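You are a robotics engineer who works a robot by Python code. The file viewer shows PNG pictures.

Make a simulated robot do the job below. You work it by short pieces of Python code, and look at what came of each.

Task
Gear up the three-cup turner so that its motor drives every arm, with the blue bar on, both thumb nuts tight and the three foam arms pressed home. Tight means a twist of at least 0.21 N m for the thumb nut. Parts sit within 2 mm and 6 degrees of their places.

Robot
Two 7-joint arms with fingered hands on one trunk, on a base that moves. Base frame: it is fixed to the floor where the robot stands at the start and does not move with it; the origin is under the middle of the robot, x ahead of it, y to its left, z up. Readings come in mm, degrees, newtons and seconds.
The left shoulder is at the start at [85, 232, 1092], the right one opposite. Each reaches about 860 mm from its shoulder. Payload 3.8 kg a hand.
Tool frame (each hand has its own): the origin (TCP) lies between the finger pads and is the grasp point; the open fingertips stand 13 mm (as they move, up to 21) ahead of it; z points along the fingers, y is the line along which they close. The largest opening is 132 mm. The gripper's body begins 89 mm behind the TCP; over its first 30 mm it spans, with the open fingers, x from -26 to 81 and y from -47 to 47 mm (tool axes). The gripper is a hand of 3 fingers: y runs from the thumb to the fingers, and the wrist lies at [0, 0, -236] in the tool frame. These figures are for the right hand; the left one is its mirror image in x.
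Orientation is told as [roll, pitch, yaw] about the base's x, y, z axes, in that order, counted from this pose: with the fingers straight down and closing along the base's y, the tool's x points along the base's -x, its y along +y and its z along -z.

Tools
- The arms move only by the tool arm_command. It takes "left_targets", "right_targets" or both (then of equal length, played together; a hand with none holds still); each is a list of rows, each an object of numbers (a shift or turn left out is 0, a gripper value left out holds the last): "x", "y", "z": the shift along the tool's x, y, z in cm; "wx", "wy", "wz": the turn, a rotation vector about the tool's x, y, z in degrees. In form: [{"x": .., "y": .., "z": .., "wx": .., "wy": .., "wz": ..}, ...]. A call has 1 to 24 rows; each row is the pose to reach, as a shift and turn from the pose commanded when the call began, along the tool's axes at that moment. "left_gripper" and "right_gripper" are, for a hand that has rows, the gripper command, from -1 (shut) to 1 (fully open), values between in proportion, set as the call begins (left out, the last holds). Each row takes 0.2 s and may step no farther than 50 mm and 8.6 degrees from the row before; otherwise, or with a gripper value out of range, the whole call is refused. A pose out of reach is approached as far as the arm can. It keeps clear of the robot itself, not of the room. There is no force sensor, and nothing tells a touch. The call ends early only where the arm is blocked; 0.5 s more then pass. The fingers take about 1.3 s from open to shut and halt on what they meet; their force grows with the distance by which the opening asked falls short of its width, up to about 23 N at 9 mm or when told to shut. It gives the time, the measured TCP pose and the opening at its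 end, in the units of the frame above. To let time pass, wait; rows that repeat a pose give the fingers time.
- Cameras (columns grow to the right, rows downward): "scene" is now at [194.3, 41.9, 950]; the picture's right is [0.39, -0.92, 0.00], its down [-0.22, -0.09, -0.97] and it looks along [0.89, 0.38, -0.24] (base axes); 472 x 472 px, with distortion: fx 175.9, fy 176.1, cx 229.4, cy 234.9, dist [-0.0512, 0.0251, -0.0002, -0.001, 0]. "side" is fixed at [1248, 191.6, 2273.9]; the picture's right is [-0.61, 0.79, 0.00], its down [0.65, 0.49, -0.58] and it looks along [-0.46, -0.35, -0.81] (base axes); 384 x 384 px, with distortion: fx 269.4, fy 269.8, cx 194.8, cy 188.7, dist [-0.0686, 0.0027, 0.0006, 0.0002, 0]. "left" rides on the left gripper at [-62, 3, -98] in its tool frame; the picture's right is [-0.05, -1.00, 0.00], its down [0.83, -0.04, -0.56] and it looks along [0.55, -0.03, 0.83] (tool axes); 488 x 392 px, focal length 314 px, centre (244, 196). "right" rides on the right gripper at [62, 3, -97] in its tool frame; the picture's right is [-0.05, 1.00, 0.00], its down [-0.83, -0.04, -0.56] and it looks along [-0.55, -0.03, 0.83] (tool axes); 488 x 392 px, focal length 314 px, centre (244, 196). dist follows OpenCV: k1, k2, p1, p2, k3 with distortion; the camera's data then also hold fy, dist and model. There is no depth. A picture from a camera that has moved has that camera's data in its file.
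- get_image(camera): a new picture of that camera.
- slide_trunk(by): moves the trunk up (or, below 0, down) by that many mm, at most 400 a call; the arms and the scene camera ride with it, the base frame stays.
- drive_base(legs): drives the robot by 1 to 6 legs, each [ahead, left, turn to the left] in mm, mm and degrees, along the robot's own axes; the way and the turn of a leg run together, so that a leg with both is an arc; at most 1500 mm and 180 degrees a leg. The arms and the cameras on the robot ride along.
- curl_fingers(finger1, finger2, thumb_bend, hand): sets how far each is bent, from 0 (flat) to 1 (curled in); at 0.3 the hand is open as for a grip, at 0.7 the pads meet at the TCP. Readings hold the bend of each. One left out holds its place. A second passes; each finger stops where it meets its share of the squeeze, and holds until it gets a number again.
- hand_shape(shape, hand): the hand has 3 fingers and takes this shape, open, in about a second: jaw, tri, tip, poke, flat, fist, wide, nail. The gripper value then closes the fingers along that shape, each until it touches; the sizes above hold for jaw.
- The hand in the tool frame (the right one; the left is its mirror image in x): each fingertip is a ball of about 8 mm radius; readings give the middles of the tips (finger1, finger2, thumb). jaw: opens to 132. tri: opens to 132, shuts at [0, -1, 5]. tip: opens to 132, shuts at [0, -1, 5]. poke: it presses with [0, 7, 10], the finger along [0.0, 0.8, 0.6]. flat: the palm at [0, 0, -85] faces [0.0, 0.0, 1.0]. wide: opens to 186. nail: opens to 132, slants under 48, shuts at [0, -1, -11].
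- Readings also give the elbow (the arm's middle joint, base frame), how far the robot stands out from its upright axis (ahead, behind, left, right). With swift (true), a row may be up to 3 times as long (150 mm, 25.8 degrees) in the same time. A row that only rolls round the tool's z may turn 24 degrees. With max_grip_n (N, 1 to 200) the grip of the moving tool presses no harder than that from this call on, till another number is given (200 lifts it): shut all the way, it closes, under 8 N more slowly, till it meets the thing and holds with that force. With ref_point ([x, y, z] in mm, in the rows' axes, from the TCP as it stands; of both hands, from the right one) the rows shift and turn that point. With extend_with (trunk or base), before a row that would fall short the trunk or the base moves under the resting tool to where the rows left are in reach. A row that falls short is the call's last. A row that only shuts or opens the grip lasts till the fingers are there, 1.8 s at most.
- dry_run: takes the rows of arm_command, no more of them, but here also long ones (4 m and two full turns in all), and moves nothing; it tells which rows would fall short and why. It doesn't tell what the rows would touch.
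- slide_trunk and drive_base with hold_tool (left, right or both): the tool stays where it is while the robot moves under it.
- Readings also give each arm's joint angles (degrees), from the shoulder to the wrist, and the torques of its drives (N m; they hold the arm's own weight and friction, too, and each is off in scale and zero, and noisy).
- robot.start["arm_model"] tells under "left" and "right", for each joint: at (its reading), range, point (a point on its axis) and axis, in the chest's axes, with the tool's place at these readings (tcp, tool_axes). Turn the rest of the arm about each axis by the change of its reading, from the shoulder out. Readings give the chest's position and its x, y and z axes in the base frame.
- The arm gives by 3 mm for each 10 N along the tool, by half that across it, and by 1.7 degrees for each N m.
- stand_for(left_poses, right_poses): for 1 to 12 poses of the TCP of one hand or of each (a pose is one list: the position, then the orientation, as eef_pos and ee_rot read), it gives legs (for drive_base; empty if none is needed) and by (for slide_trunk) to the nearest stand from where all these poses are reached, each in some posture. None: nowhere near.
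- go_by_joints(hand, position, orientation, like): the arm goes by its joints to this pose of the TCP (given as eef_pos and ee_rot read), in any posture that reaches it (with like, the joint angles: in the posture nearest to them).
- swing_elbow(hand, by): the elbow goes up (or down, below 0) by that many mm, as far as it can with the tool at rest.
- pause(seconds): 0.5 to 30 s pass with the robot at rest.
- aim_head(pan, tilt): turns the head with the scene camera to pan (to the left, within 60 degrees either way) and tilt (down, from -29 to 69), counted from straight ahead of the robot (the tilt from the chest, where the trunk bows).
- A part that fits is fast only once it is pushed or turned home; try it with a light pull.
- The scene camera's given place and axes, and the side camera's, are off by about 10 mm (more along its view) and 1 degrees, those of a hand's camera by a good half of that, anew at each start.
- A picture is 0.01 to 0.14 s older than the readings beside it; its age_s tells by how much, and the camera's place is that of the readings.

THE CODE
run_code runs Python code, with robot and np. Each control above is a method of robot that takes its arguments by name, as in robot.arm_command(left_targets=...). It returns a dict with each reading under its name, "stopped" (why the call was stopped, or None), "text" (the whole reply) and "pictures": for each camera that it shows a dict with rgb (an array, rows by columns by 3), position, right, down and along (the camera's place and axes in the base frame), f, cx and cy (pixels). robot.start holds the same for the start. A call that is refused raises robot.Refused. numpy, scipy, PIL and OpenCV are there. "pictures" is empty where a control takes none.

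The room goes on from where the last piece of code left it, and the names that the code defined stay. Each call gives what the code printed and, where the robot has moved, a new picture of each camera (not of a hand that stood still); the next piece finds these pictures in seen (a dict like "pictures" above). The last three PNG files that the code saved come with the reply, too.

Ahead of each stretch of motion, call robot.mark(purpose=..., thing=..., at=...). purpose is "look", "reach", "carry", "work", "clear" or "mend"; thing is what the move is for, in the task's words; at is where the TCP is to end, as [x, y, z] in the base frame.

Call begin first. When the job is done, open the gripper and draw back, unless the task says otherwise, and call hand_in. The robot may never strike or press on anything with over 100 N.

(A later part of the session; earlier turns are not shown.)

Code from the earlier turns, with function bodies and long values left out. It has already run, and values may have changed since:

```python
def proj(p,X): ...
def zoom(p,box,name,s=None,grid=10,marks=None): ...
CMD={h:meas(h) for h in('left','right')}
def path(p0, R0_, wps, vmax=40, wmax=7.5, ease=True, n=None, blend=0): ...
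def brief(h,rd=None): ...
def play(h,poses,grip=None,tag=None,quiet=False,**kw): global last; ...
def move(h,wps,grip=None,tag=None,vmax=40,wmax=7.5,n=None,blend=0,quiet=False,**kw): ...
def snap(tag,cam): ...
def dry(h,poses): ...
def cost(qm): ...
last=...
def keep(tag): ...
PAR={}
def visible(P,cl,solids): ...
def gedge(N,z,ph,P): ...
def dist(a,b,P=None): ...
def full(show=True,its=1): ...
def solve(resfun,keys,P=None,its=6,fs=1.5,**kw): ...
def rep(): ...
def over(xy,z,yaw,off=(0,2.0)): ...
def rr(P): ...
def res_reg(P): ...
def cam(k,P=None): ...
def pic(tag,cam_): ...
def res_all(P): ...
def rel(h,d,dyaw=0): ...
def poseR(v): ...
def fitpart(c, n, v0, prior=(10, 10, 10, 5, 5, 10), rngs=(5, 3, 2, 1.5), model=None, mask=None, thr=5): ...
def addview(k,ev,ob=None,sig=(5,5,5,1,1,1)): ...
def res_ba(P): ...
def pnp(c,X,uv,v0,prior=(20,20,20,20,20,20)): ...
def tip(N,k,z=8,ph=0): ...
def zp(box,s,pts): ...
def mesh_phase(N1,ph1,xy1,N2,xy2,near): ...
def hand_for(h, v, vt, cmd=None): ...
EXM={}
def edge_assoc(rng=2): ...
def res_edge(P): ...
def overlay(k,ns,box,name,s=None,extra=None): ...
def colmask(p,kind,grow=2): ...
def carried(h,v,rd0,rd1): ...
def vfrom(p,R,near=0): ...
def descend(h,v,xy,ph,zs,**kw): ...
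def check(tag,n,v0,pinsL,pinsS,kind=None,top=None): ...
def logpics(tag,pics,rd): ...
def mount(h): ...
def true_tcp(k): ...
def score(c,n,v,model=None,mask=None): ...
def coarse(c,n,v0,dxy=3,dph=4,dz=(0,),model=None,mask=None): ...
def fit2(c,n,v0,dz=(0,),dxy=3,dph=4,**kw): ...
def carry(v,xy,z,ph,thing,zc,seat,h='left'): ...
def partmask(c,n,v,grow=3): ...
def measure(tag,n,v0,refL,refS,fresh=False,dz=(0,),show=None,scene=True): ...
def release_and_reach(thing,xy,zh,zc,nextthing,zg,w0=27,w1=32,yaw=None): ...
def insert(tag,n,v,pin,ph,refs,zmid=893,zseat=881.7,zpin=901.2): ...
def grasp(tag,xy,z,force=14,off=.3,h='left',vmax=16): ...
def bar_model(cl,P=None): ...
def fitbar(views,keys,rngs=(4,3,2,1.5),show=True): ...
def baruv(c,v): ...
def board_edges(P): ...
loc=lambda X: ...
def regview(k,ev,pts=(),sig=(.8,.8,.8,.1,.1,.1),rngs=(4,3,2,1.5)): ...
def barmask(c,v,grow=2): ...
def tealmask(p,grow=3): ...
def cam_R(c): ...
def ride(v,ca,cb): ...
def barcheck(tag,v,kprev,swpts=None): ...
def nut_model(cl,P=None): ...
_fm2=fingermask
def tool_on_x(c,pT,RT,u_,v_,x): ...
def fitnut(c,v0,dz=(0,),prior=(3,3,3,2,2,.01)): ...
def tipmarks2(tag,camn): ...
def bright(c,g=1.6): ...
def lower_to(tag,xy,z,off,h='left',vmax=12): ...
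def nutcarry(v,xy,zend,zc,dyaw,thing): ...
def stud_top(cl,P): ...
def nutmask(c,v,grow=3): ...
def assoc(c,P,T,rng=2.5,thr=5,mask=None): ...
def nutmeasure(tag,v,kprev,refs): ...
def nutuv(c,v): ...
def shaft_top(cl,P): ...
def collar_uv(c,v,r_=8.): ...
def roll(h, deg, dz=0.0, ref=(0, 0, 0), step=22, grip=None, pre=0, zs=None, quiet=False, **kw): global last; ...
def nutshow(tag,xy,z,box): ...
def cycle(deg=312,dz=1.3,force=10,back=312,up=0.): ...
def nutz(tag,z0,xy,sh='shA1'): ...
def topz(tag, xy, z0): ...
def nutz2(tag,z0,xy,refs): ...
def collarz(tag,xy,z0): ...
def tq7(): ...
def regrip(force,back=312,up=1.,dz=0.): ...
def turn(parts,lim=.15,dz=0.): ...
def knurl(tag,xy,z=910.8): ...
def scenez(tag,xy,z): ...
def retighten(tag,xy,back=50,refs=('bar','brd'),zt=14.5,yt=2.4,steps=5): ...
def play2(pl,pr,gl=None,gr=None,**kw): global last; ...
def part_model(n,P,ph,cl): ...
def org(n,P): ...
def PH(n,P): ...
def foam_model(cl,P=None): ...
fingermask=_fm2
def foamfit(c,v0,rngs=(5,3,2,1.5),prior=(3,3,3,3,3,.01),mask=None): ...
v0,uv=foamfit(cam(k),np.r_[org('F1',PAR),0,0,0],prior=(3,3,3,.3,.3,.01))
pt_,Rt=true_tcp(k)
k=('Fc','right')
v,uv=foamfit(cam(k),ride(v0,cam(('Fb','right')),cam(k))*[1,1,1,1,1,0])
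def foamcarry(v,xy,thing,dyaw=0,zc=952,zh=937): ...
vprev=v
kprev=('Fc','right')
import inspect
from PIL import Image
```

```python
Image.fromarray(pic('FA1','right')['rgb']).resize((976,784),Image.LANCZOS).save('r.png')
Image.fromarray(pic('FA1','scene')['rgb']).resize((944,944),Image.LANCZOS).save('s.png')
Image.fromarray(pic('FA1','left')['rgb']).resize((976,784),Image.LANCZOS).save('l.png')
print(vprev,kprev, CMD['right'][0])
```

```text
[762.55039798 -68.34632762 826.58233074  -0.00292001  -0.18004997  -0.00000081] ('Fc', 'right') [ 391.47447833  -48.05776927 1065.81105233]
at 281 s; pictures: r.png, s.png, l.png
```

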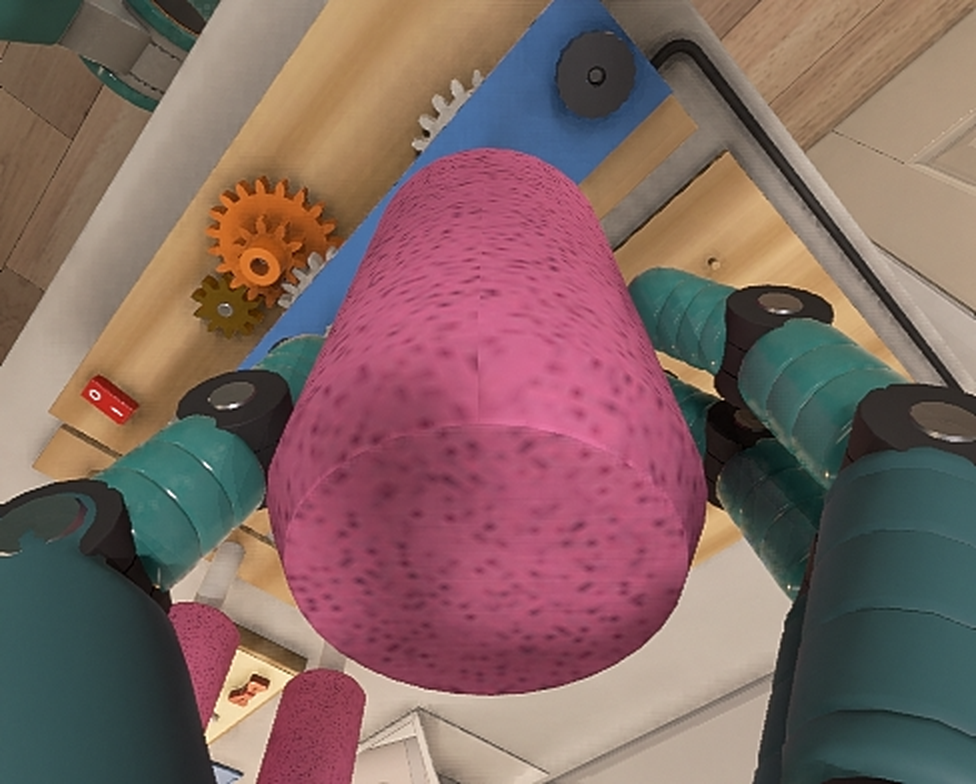

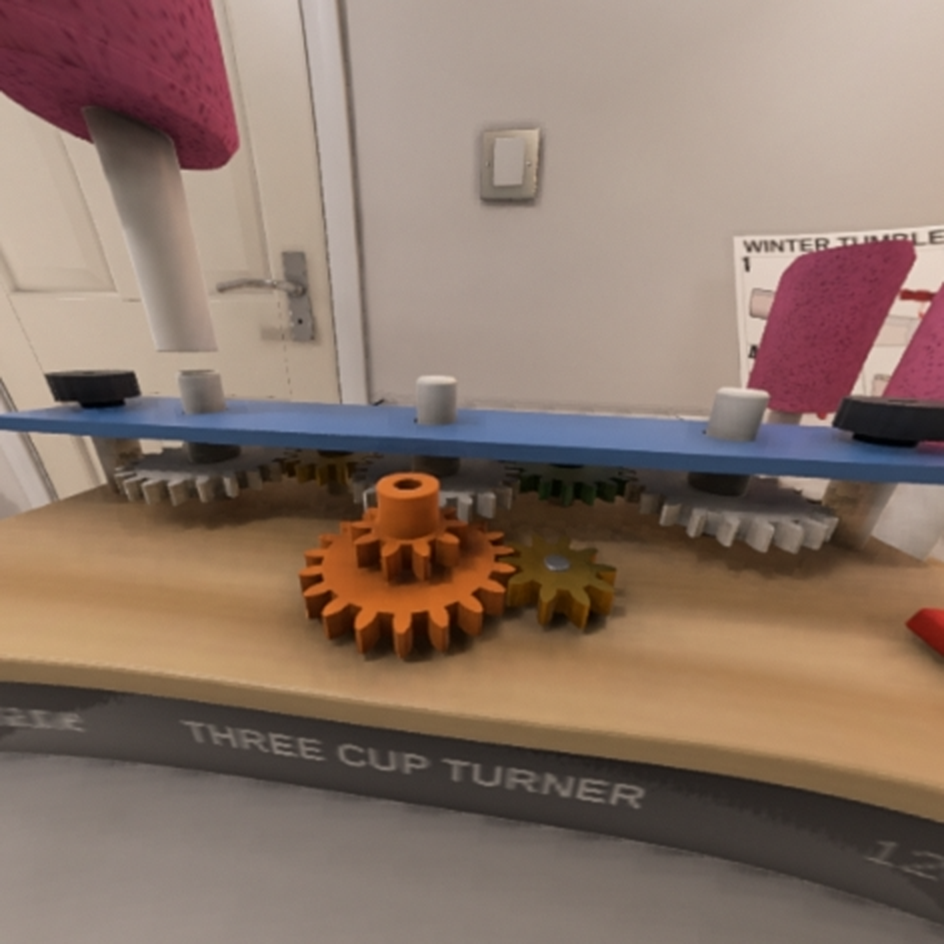

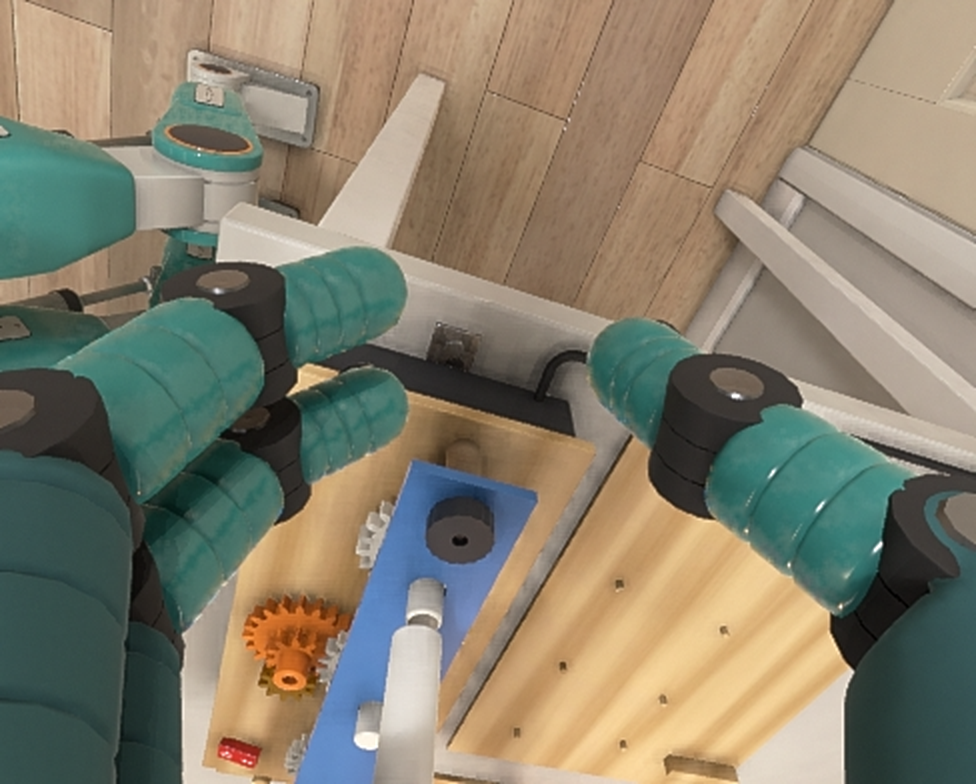

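```python
ks=('FA1','scene'); kl=('FA1','left'); kr=('FA1','right')
EXM[ks]=fingermask(pic(*ks)); regview(ks,['O@','M','bar','shA1','shA2','shA3'],sig=(1,1,1,.2,.2,.2),rngs=(2.5,1.5))
PAR['d_FA1_left']=np.zeros(6); PAR['d_FA1_right']=np.zeros(6)
v=ride(vprev,cam(kprev),cam(kr)); print(v)
vs,uv=foamfit(cam(ks),v,prior=(3,3,3,1,1,.01))
overlay(ks,['shA1','bar'],(50,130,150,230),'s.png',12,extra=uv)
overlay(kl,['shA1','bar','O@'],(160,240,280,392),'l.png',8)
zoom(pic(*kl),(170,270,250,350),'l2.png',14)
```

```text
('FA1', 'scene') d [-0.85 -0.24 -0.08  0.07 -0.15 -0.23] [0.11 0.08 0.16 0.07 0.03 0.05] med 0.47 {'O@': 291, 'M': 90, 'bar': 163, 'shA1': 49, 'shA2': 50, 'shA3': 64} 
[391.37353188 -49.58679101 936.02786463  -0.28790588   0.13844913   0.13404946]
foam pose [387.87 -45.9  935.59   0.92   1.43   0.13] sd [0.76 0.7  0.08 0.33 0.37 0.01] n 62 med 0.31
at 281 s; pictures: s.png, l.png, l2.png
```

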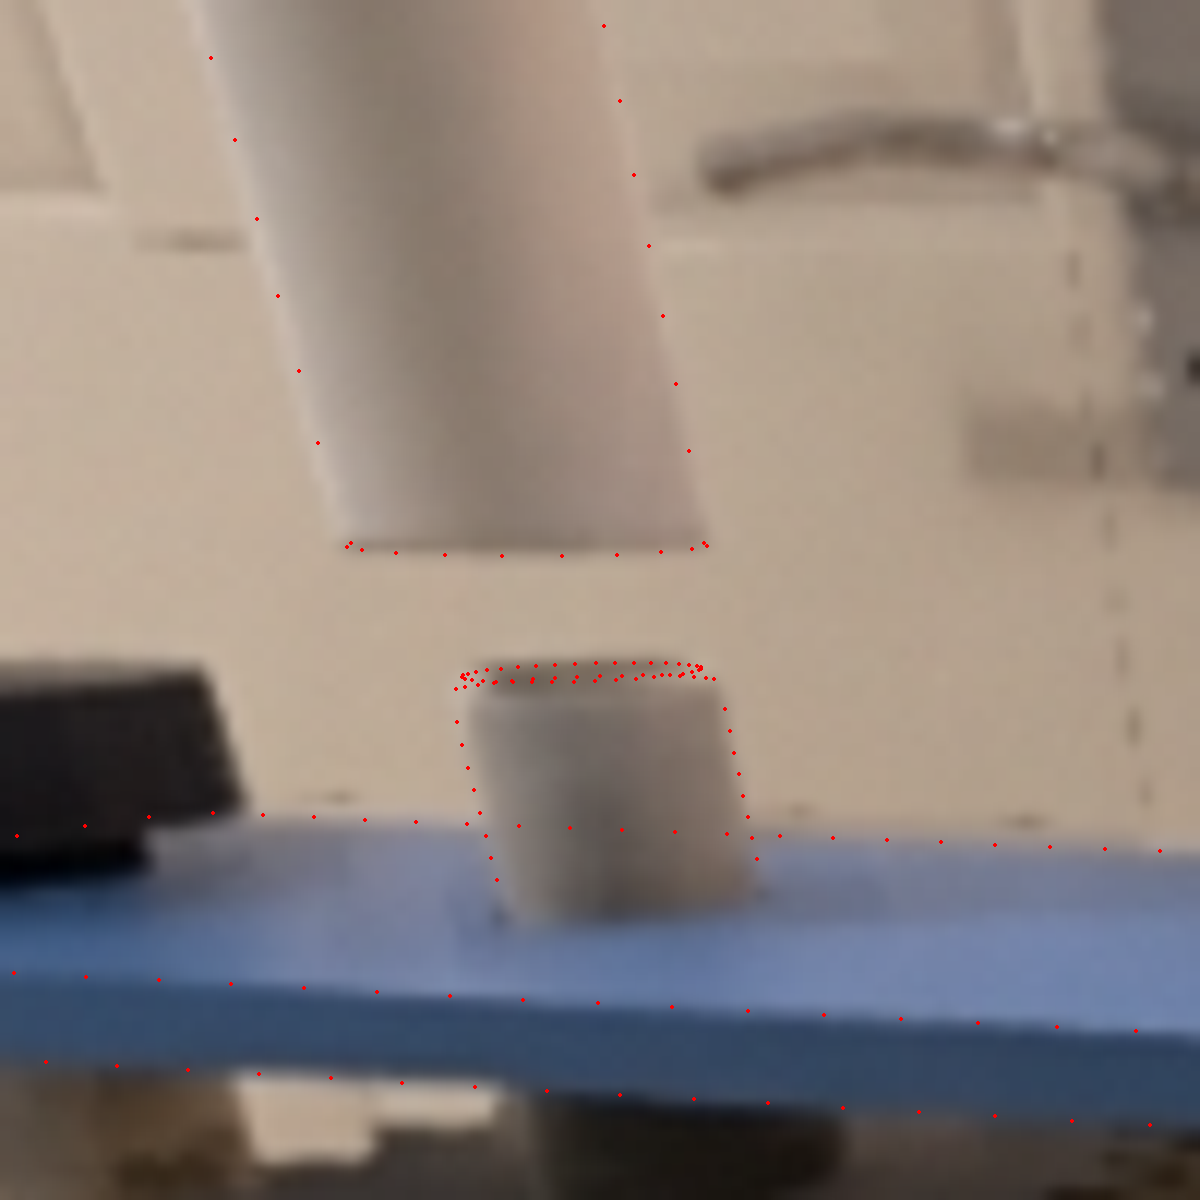

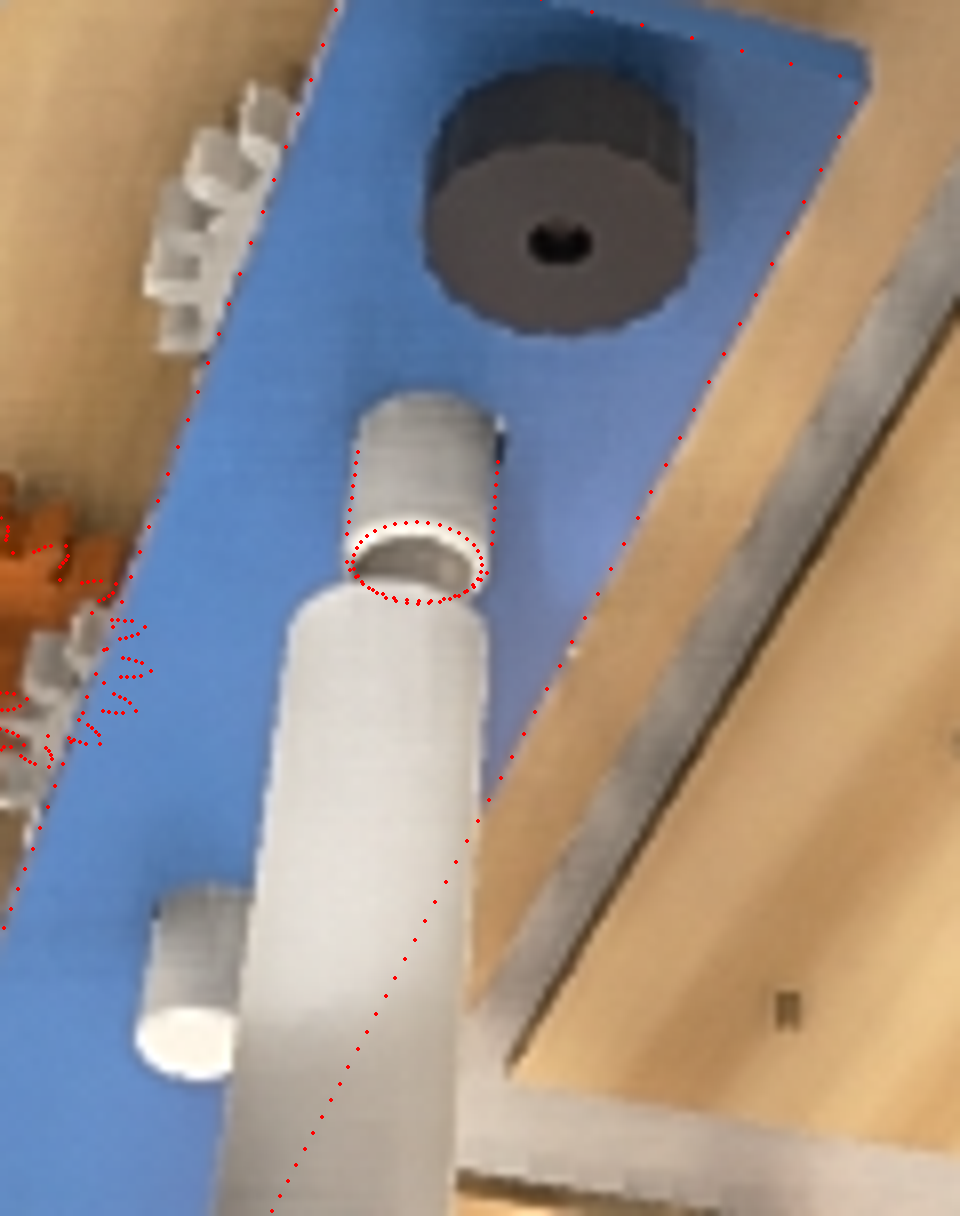

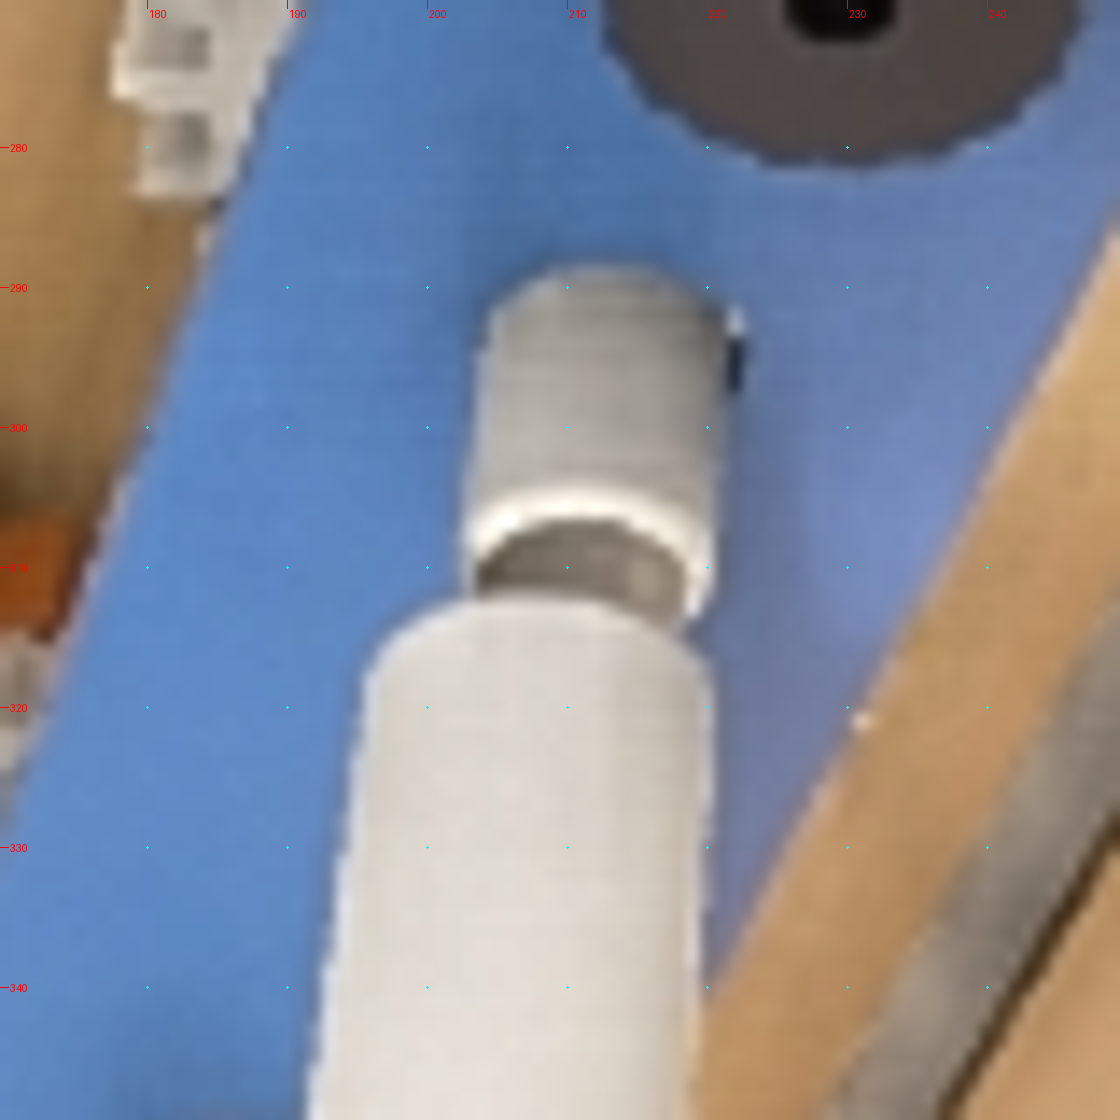

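```python
def foamfitN(cs,v0,rngs=(4,3,2,1.5),prior=(5,5,5,3,3,.01),masks=None,w=None):
    v0=np.array(v0,float); Q={'v':v0.copy()}
    ms=masks or [fingermask(c) for c in cs]; w=w or [1]*len(cs)
    for rng in rngs:
        v=Q['v']; R=poseR(v); A=[]
        for c,m in zip(cs,ms):
            cl=R.T@(c['position']-v[:3]); Pp,T,So=foam_model(cl)
            q,nn,ok,g=assoc(c,Pp@R.T+v[:3],T@R.T,rng,5,m); ok&=visible(Pp,cl,So); A.append((c,Pp[ok],q[ok],nn[ok]))
        def rs(P): return [((proj(c,Pp@poseR(P['v']).T+P['v'][:3])-q)*nn).sum(1) for c,Pp,q,nn in A]
        f=lambda P:np.concatenate([r/.4*w_ for r,w_ in zip(rs(P),w)]+[(P['v']-v0)/np.array(prior)])
        o,s=solve(f,['v'],Q,its=4,fs=1.)
    v=Q['v']; print('pose',v.round(2),'sd',s['v'].round(2),[(len(r),np.median(abs(r)).round(2)) for r in rs(Q) if len(r)])
    return v,[proj(c,Pp@poseR(v).T+v[:3]) for c,Pp,q,nn in A]
fingermask=tealmask
regview(kl,['shA1','bar','N1@','O@','brd'],sig=(1,1,1,.3,.3,.3),rngs=(3,2,1.5))
EXM[kr]=colmask(pic(*kr),'F')
regview(kr,['bar','N1@','O@','M','brd'],sig=(1,1,1,.3,.3,.3),rngs=(4,3,2,1.5))
fingermask=_fm2
vr,uvr=foamfit(cam(kr),v)
vl,uvl=foamfit(cam(kl),v,prior=(3,3,1,1,1,.01))
v2,U=foamfitN([cam(ks),cam(kl)],v)
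v3,U=foamfitN([cam(ks),cam(kl),cam(kr)],v)
overlay(kl,['shA1','bar','O@','N1@'],(160,240,280,392),'l.png',8,extra=U[1])
overlay(kr,['bar','O@','N1@','M'],(60,0,400,360),'r.png',3,extra=U[2])
overlay(ks,['shA1','bar'],(0,0,150,230),'s.png',5,extra=U[0])
print(PAR['xy_A1'])
```

```text
('FA1', 'left') d [ 0.21  0.15 -1.53  0.06 -0.05  0.02] [0.15 0.22 0.38 0.07 0.04 0.03] med 0.44 {'shA1': 58, 'bar': 97, 'N1@': 141, 'O@': 278, 'brd': 111} 
('FA1', 'right') d [-0.39 -0.75  0.69  0.1  -0.03  0.06] [0.28 0.36 0.23 0.08 0.06 0.02] med 0.49 {'bar': 59, 'N1@': 132, 'O@': 315, 'M': 92, 'brd': 80} 
foam pose [391.01 -50.04 936.82  -0.37   0.15   0.13] sd [0.08 0.08 0.04 0.03 0.03 0.01] n 115 med 0.27
foam pose [390.18 -49.51 937.03   0.11   0.32   0.13] sd [1.04 0.31 0.77 0.33 0.92 0.01] n 33 med 0.19
pose [392.18 -49.17 935.55  -0.24  -0.49   0.13] sd [0.12 0.09 0.07 0.12 0.11 0.01] [(58, np.float64(0.22)), (34, np.float64(0.24))]
pose [390.94 -49.55 936.74  -0.2    0.19   0.13] sd [0.06 0.05 0.03 0.02 0.02 0.01] [(43, np.float64(0.39)), (33, np.float64(0.23)), (113, np.float64(0.33))]
[391.14004482 -47.31608164]
at 281 s; pictures: l.png, r.png, s.png
```

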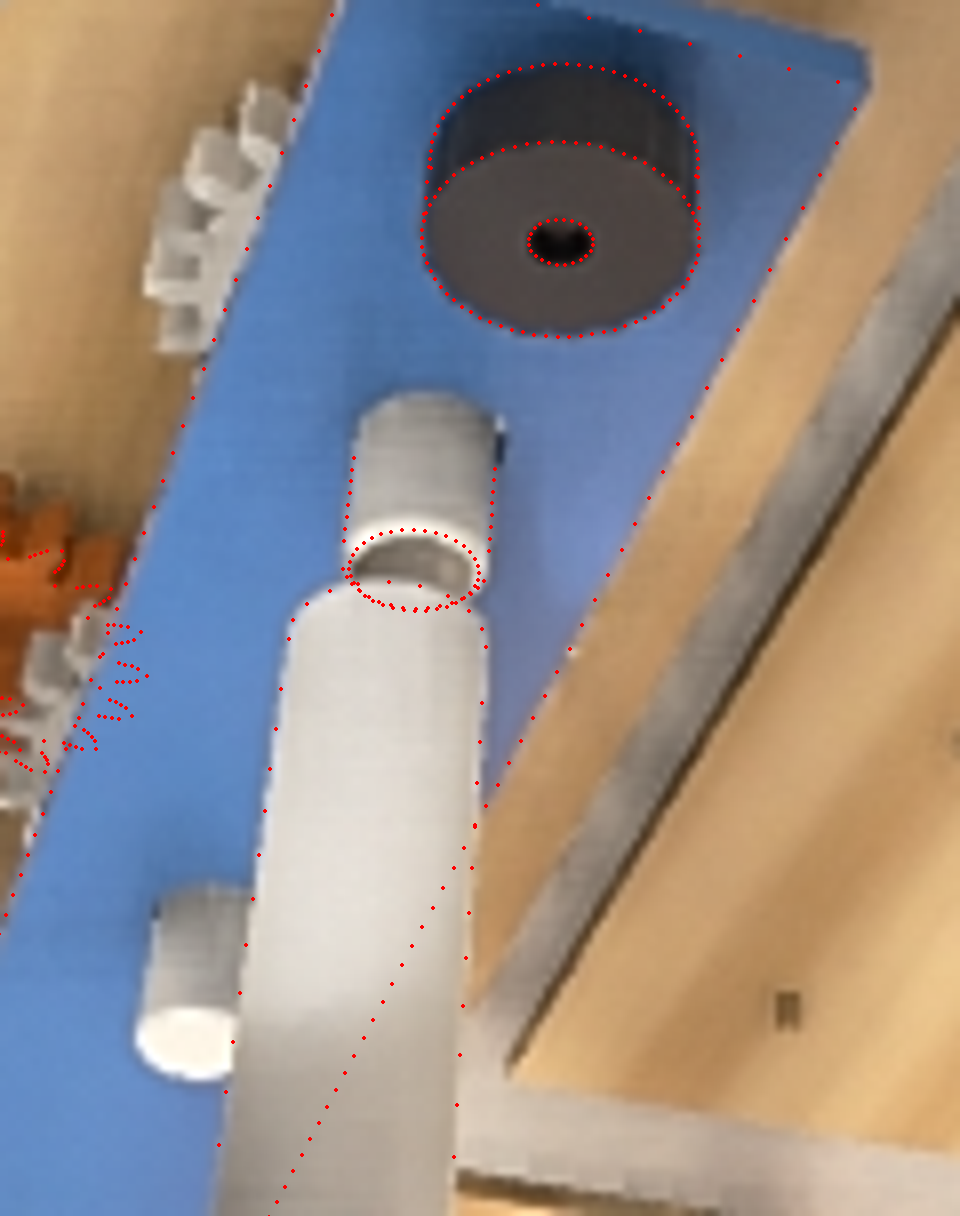

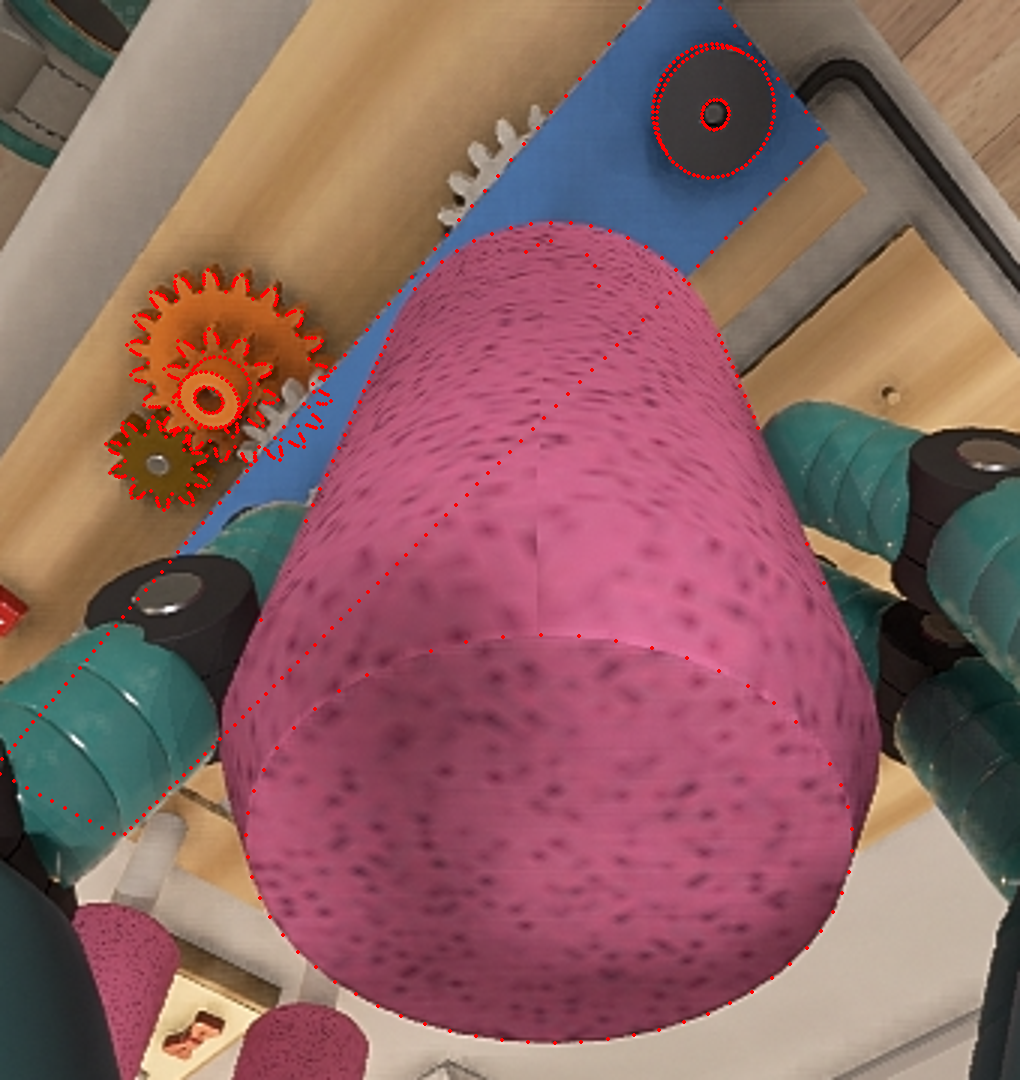

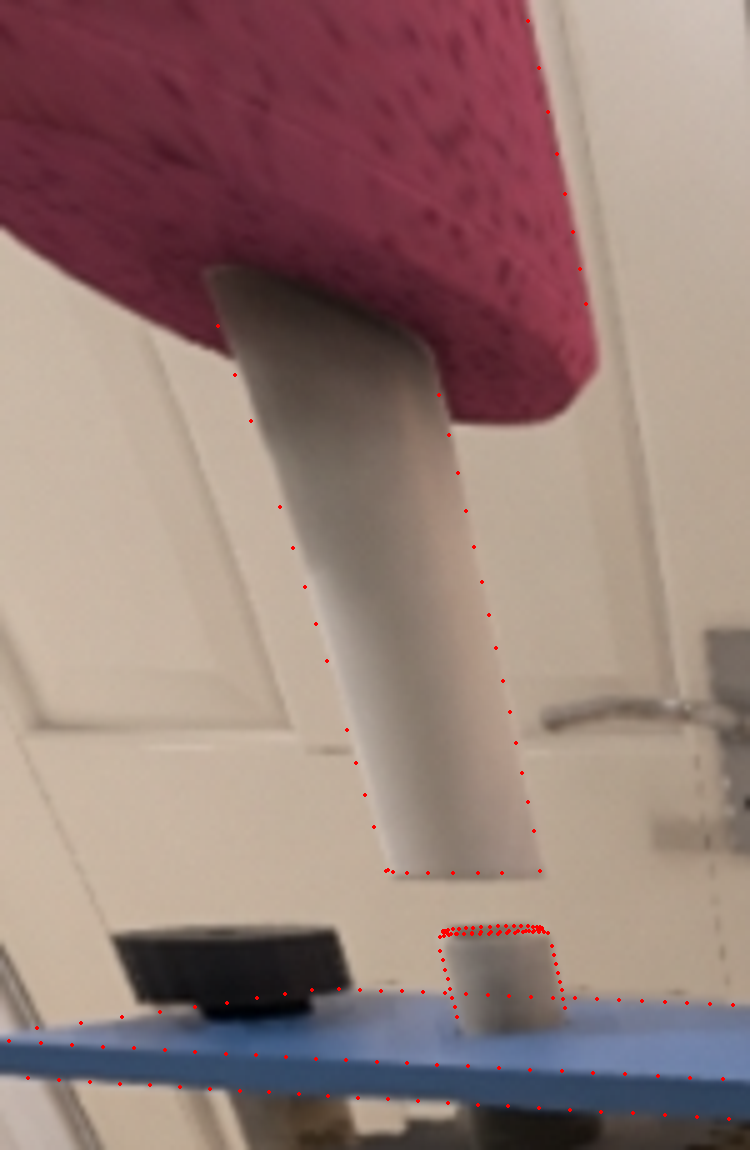

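```python
vF=np.array([391.6,-49.4,935.8,-0.25,0.05,0.13]); cmdF=CMD['right']
xy=PAR['xy_A1']
tg=hand_for('right',vF,np.r_[xy,911,0,0,.13],cmdF)
robot.mark(purpose='work',thing='first foam arm onto its shaft',at=[float(a) for a in tg[0]])
ps=[hand_for('right',vF,np.r_[xy,z,0,0,.13],cmdF) for z in (933,930,928,926,924,921,918)]
rd=play('right',ps); print(rd['text'][:1500])
keep('FA1b')
```

```text
t=282.8 right pos [ 389.1  -47.  1048.9] rot [0.2, 0.0, 50.1] meas-cmd [-1.8 -0.5  0.9] w 53.7 tips [[11.6, 33.6, 5.5], [-11.6, 33.6, 4.6], [0.3, -37.2, 4.0]]
   q [143.4, 21.8, -69.8, 84.2, 115.3, -97.3, 50.5] tq [17.03, 9.29, 7.48, -2.79, -0.03, 0.22, 0.06] el [684.2, -19.0, 1235.0] stopped None {"right joints allow a turn about the tool's z of": [140.0, -220.0]}
time_s: 282.8
left_eef_pos: [215.0, -89.2, 1010.0]
left_ee_rot: [-0.1, -0.2, -160.0]
left_width: 31.3
left_shape: jaw
left_bend: [0.6, 0.6, 0.61]
left_fingertips: [[-11.6, 24.3, 5.1], [11.6, 24.1, 4.7], [-0.6, -24.9, 4.2]]
left_joint angles: [107.0, 112.3, -50.3, 133.5, 122.6, -99.2, -110.0]
left_joint torques: [5.18, 3.09, 4.42, -3.46, -0.11, 0.09, -0.01]
left_elbow: [9.6, -295.8, 1183.6]
right_eef_pos: [389.1, -47.0, 1048.9]
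right_ee_rot: [0.2, 0.0, 50.1]
right_width: 53.7
right_shape: jaw
right_bend: [0.54, 0.54, 0.53]
right_fingertips: [[11.6, 33.6, 5.5], [-11.6, 33.6, 4.6], [0.3, -37.2, 4.0]]
right_joint angles: [143.4, 21.8, -69.8, 84.2, 115.3, -97.3, 50.5]
right_joint torques: [17.03, 9.29, 7.48, -2.79, -0.03, 0.22, 0.06]
right_elbow: [684.2, -19.0, 1235.0]
right joints allow a turn about the tool's z of: [140.0, -220.0]
trunk travel left (down, up): [-375.0, 107.0]
robot x, y, heading: [549.9, -392.7, 93.3]
stands out: [437.0, 280.0, 613.0, 303.0]
chest position: [551.1, -350.2, 1074.1]
chest axes: [[-0.0509, 0.8914, -0.4504], [-0.9984, -0.057, 0.0], [-0.0257, 0.4496, 0.8929]]
head pan, tilt: [6.0, 20.1]
at 283 s; pictures: scene, right, side
```

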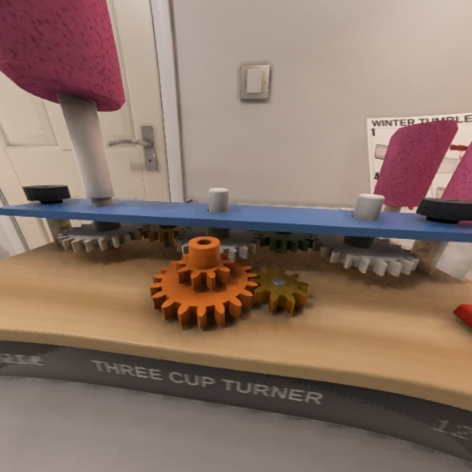

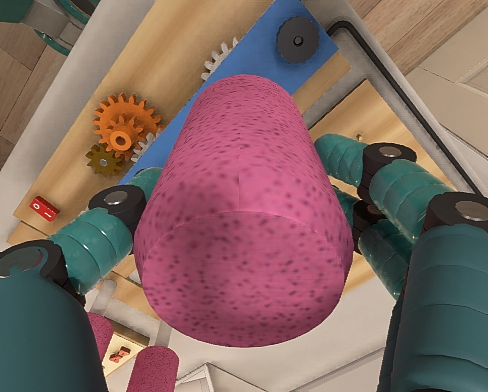

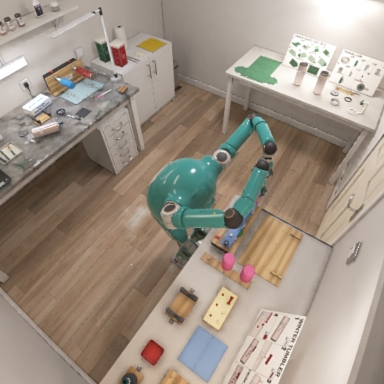

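```python
snap('FA1b','left')
def regscene(tag,refs=('O@','M','bar','shA2','shA3')):
    k=(tag,'scene'); EXM[k]=fingermask(pic(*k)); regview(k,list(refs),sig=(1,1,1,.2,.2,.2),rngs=(2.5,1.5)); return k
ks=regscene('FA1b')
vs,uv=foamfit(cam(ks),np.r_[xy,918,0,0,0],prior=(.5,.5,3,1,1,.01))
overlay(ks,['bar'],(50,130,150,230),'s.png',12,extra=uv)
zoom(pic('FA1b','left'),(170,260,260,350),'l2.png',12)
```

```text
('FA1b', 'scene') d [-0.91 -0.22 -0.18  0.11 -0.14 -0.27] [0.14 0.09 0.17 0.07 0.03 0.06] med 0.46 {'O@': 291, 'M': 90, 'bar': 163, 'shA2': 50, 'shA3': 65} 
foam pose [389.6  -47.07 916.5   -1.15  -0.58   0.  ] sd [0.46 0.41 0.2  0.38 0.31 0.01] n 36 med 0.29
at 283 s; pictures: s.png, l2.png
```

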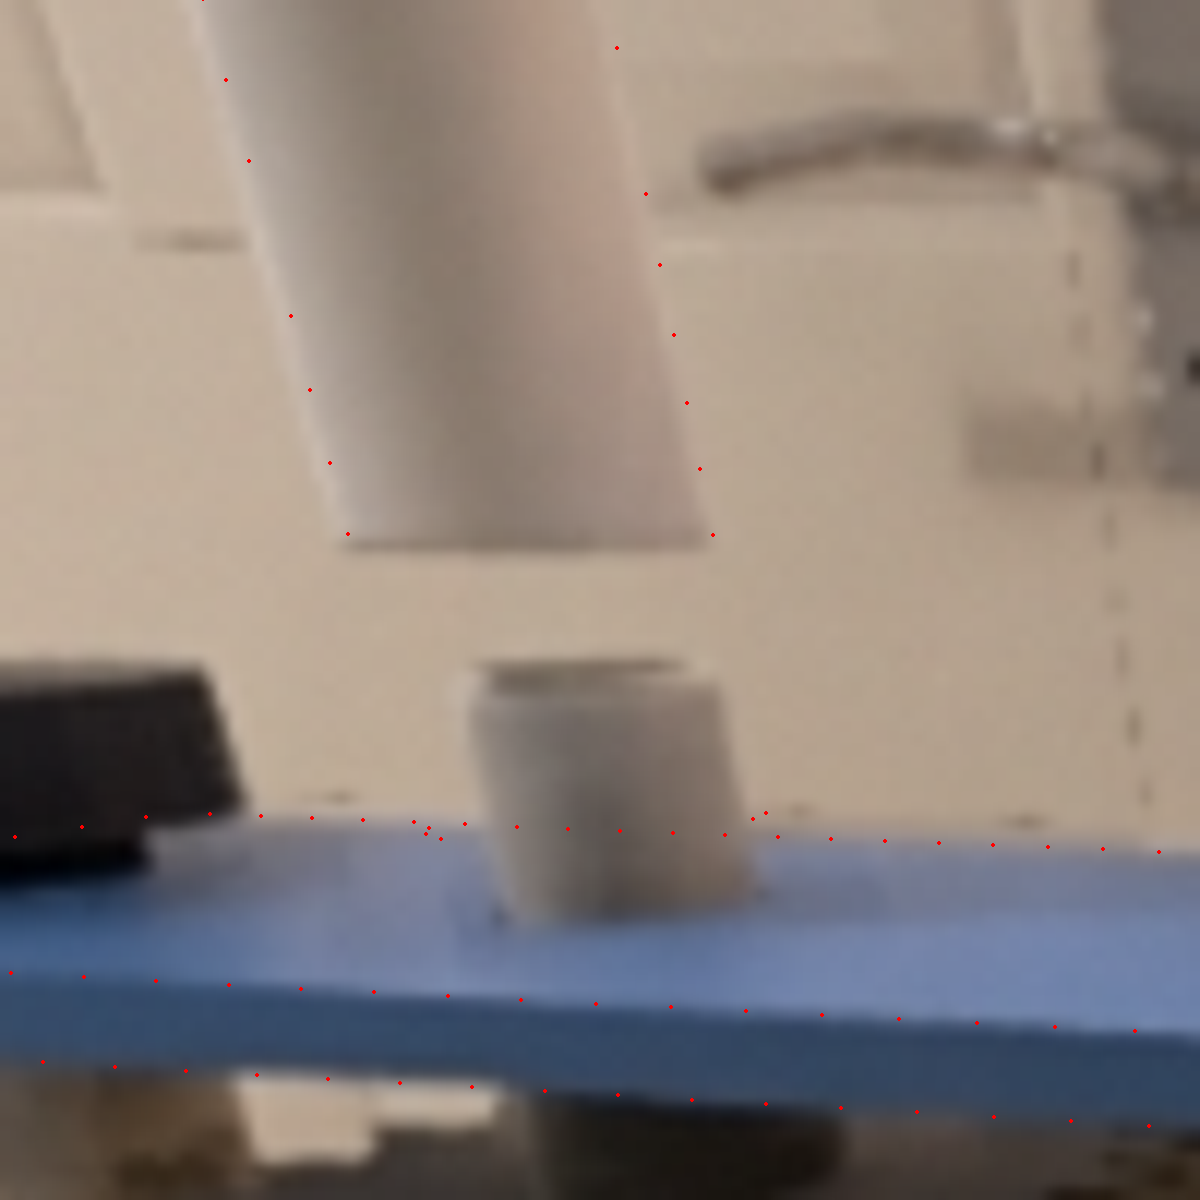

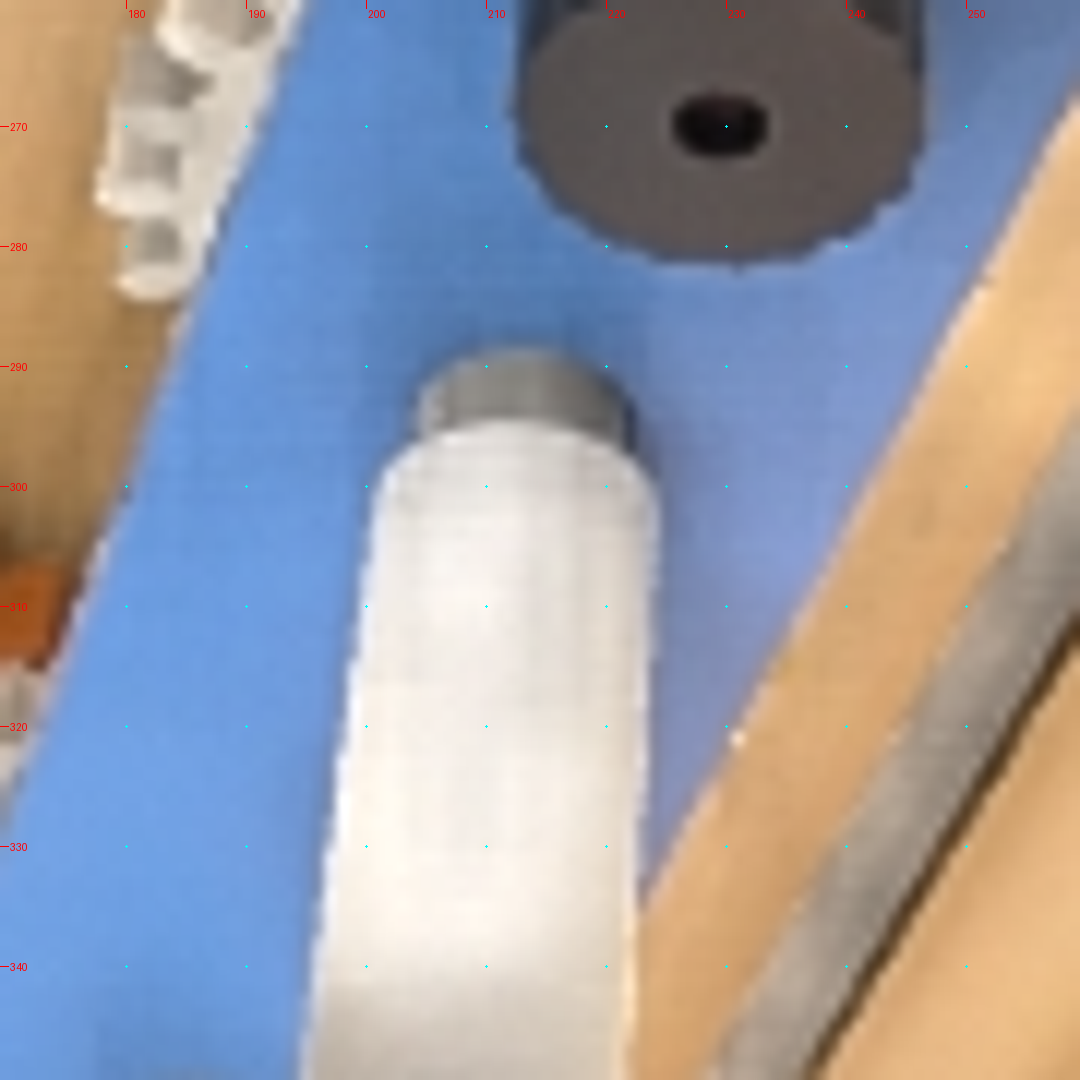

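```python
snap('FA1b','scene'); snap('FA1b','right')
ks=regscene('FA1b')
vs,uv=foamfit(cam(ks),np.r_[xy,918,0,0,0],prior=(.5,.5,3,1,1,.01))
overlay(ks,['bar'],(50,130,150,230),'s.png',12,extra=uv)
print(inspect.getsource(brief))
# torque -> force helper if any
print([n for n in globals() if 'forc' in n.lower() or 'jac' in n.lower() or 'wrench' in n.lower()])
```

```text
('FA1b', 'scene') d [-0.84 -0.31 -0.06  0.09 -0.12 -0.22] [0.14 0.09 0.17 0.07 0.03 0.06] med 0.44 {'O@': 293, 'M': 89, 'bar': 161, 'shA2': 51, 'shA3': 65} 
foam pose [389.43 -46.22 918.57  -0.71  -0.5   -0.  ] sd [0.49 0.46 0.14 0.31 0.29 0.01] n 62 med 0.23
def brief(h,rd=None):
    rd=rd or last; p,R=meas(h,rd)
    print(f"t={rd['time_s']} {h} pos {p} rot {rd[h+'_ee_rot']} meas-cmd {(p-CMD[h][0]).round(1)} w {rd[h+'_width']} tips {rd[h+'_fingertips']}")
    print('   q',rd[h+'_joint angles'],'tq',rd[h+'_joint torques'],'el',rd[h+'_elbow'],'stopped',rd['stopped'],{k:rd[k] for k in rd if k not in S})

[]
at 283 s; pictures: s.png
```

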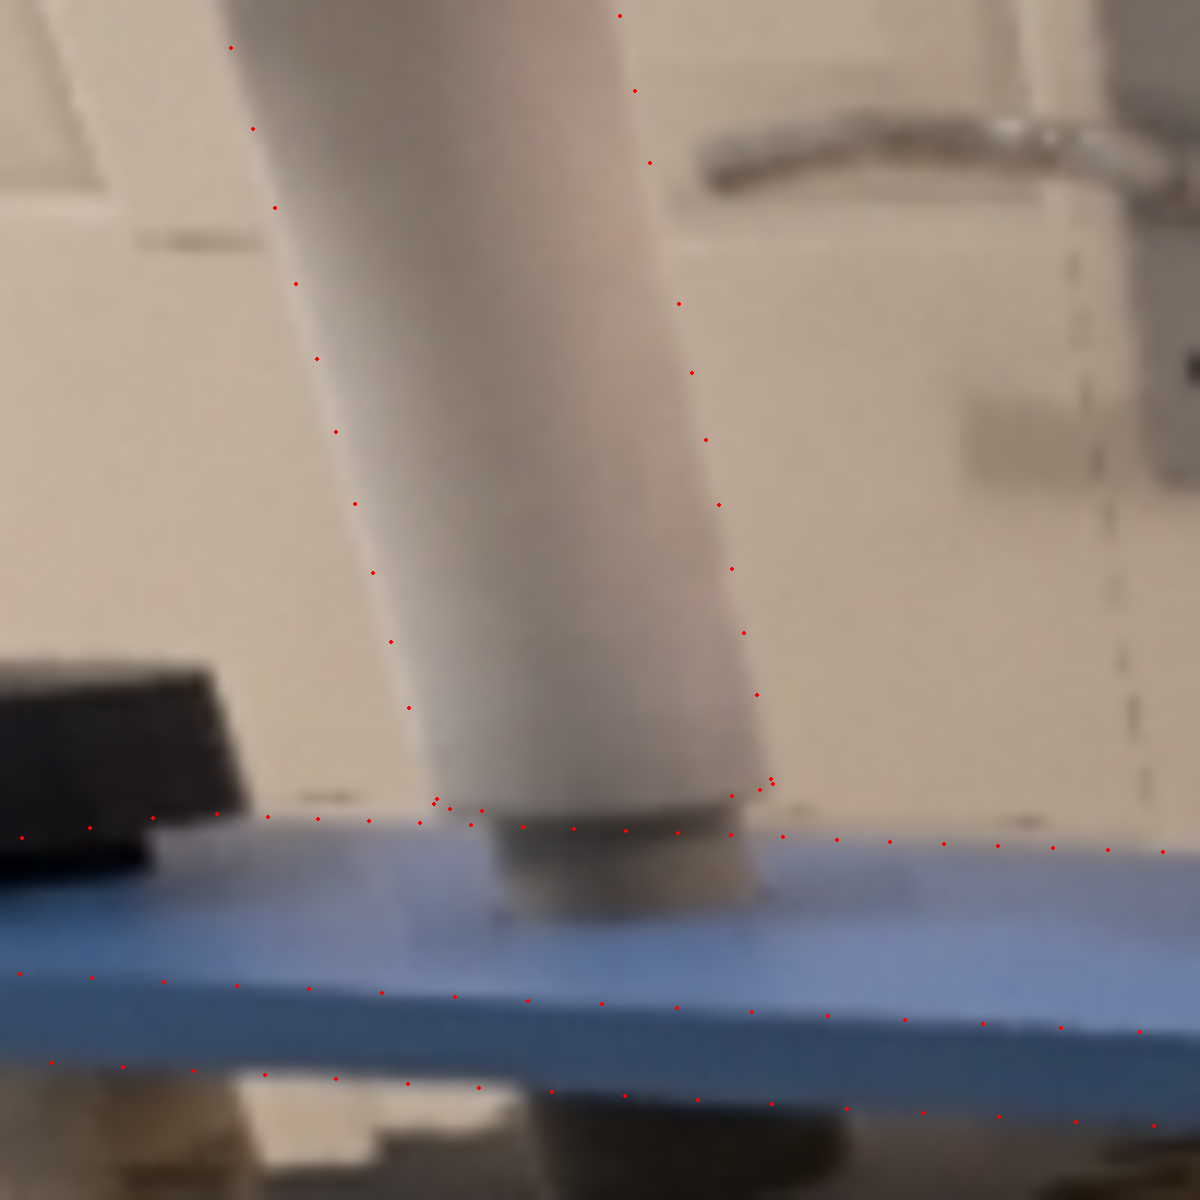

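```python
from scipy.spatial.transform import Rotation as Rot_
AM=robot.start['arm_model']; print(AM['right'].keys() if isinstance(AM['right'],dict) else AM['right'])
print(str(AM['right'])[:900])
```

```text
dict_keys(['at', 'range', 'point', 'axis', 'slides', 'tcp', 'tool_axes'])
{'at': [123.48, 54.83, -50.66, 103.09, 112.15, -115.17, -6.03], 'range': [[-66.0, 170.0], [-23.0, 147.0], [-147.0, 147.0], [2.0, 144.0], [-164.0, 164.0], [-115.0, 115.0], [-172.0, 172.0]], 'point': [[20.0, -173.9, 0.0], [37.0, -233.6, 30.2], [100.9, -277.5, 88.0], [251.3, -355.8, 239.9], [260.5, -277.7, 301.2], [238.9, -95.6, 386.8], [263.7, -95.6, 337.7]], 'axis': [[0.0, -0.9553, 0.2955], [0.5516, -0.2465, -0.7969], [0.6605, -0.4543, 0.5977], [-0.7495, -0.352, 0.5607], [-0.1064, 0.9, 0.4227], [0.8878, -0.1055, 0.448], [0.4505, 0.0001, -0.8928]], 'slides': [False, False, False, False, False, False, False], 'tcp': [345.4, -95.6, 175.8], 'tool_axes': [[-0.8928, 0.0004, -0.4505], [0.0003, 1.0, 0.0002], [0.4505, 0.0001, -0.8928]]}
at 283 s; pictures: none, as the robot has not moved
```

```python
def jac(h,rd):
    m=AM[h]; q=np.array(rd[h+'_joint angles']); R=np.eye(3); t=np.zeros(3); ax=[];pt=[]
    for i in range(7):
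        a=R@np.array(m['axis'][i]); p=R@np.array(m['point'][i])+t; ax.append(a); pt.append(p)
        Ri=Rot_.from_rotvec(a*np.radians(q[i]-m['at'][i])).as_matrix(); R=Ri@R; t=Ri@(t-p)+p
    tcp=R@np.array(m['tcp'])+t; C=np.array(rd['chest axes']).T
    return np.array([C@np.cross(a,tcp-p)/1000 for a,p in zip(ax,pt)]), C@tcp+np.array(rd['chest position'])
def fz(h,rd,tq0):
    J,_=jac(h,rd); d=np.array(rd[h+'_joint torques'])-np.array(tq0)
    F=np.linalg.lstsq(J,d,rcond=None)[0]; print('force by hand',F.round(1),'Fz only',(J[:,2]@d/(J[:,2]@J[:,2])).round(1)); return F
print(jac('right',last)[1], jac('right',last)[0].round(2))
tq0=last['right_joint torques']
ps=[hand_for('right',vF,np.r_[xy+[.9,0],z,0,0,.13],cmdF) for z in (916,914,912,910,908,906,906)]
rd=play('right',ps); fz('right',rd,tq0)
snap('FA1c','scene'); snap('FA1c','left'); snap('FA1c','right')
ks=regscene('FA1c')
vs,uv=foamfit(cam(ks),np.r_[xy,912,0,0,0],prior=(.5,.5,3,1,1,.01))
zoom(pic(*ks),(50,130,150,230),'s.png',12,grid=0)
zoom(pic('FA1c','left'),(170,260,260,350),'l2.png',12)
```

```text
[ 390.32655524  -45.92669879 1048.58988772] [[-0.08 -0.07  0.32]
 [ 0.19  0.35  0.22]
 [-0.14 -0.18  0.29]
 [ 0.1  -0.23 -0.12]
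 [ 0.04 -0.23 -0.  ]
 [-0.23 -0.04  0.  ]
 [-0.   -0.   -0.  ]]
t=284.4 right pos [ 392.2  -47.7 1042.2] rot [0.5, 0.2, 50.1] meas-cmd [ 0.4 -1.2  6.2] w 53.7 tips [[11.6, 33.6, 5.5], [-11.6, 33.6, 4.6], [0.3, -37.2, 4.0]]
   q [142.7, 22.1, -70.0, 85.4, 114.7, -96.5, 51.1] tq [13.13, 4.46, 2.82, -1.71, -0.02, 0.21, 0.0] el [688.2, -18.4, 1231.7] stopped None {"right joints allow a turn about the tool's z of": [140.0, -220.0]}
force by hand [ -3.   -0.6 -15.5] Fz only -15.1
('FA1c', 'scene') d [-0.84 -0.27 -0.06  0.09 -0.11 -0.23] [0.14 0.09 0.17 0.07 0.03 0.06] med 0.44 {'O@': 297, 'M': 91, 'bar': 158, 'shA2': 51, 'shA3': 62} 
foam pose [390.28 -46.09 912.58  -0.35  -0.29  -0.  ] sd [0.43 0.42 0.11 0.27 0.25 0.01] n 70 med 0.28
at 284 s; pictures: scene, right, side, s.png, l2.png
```

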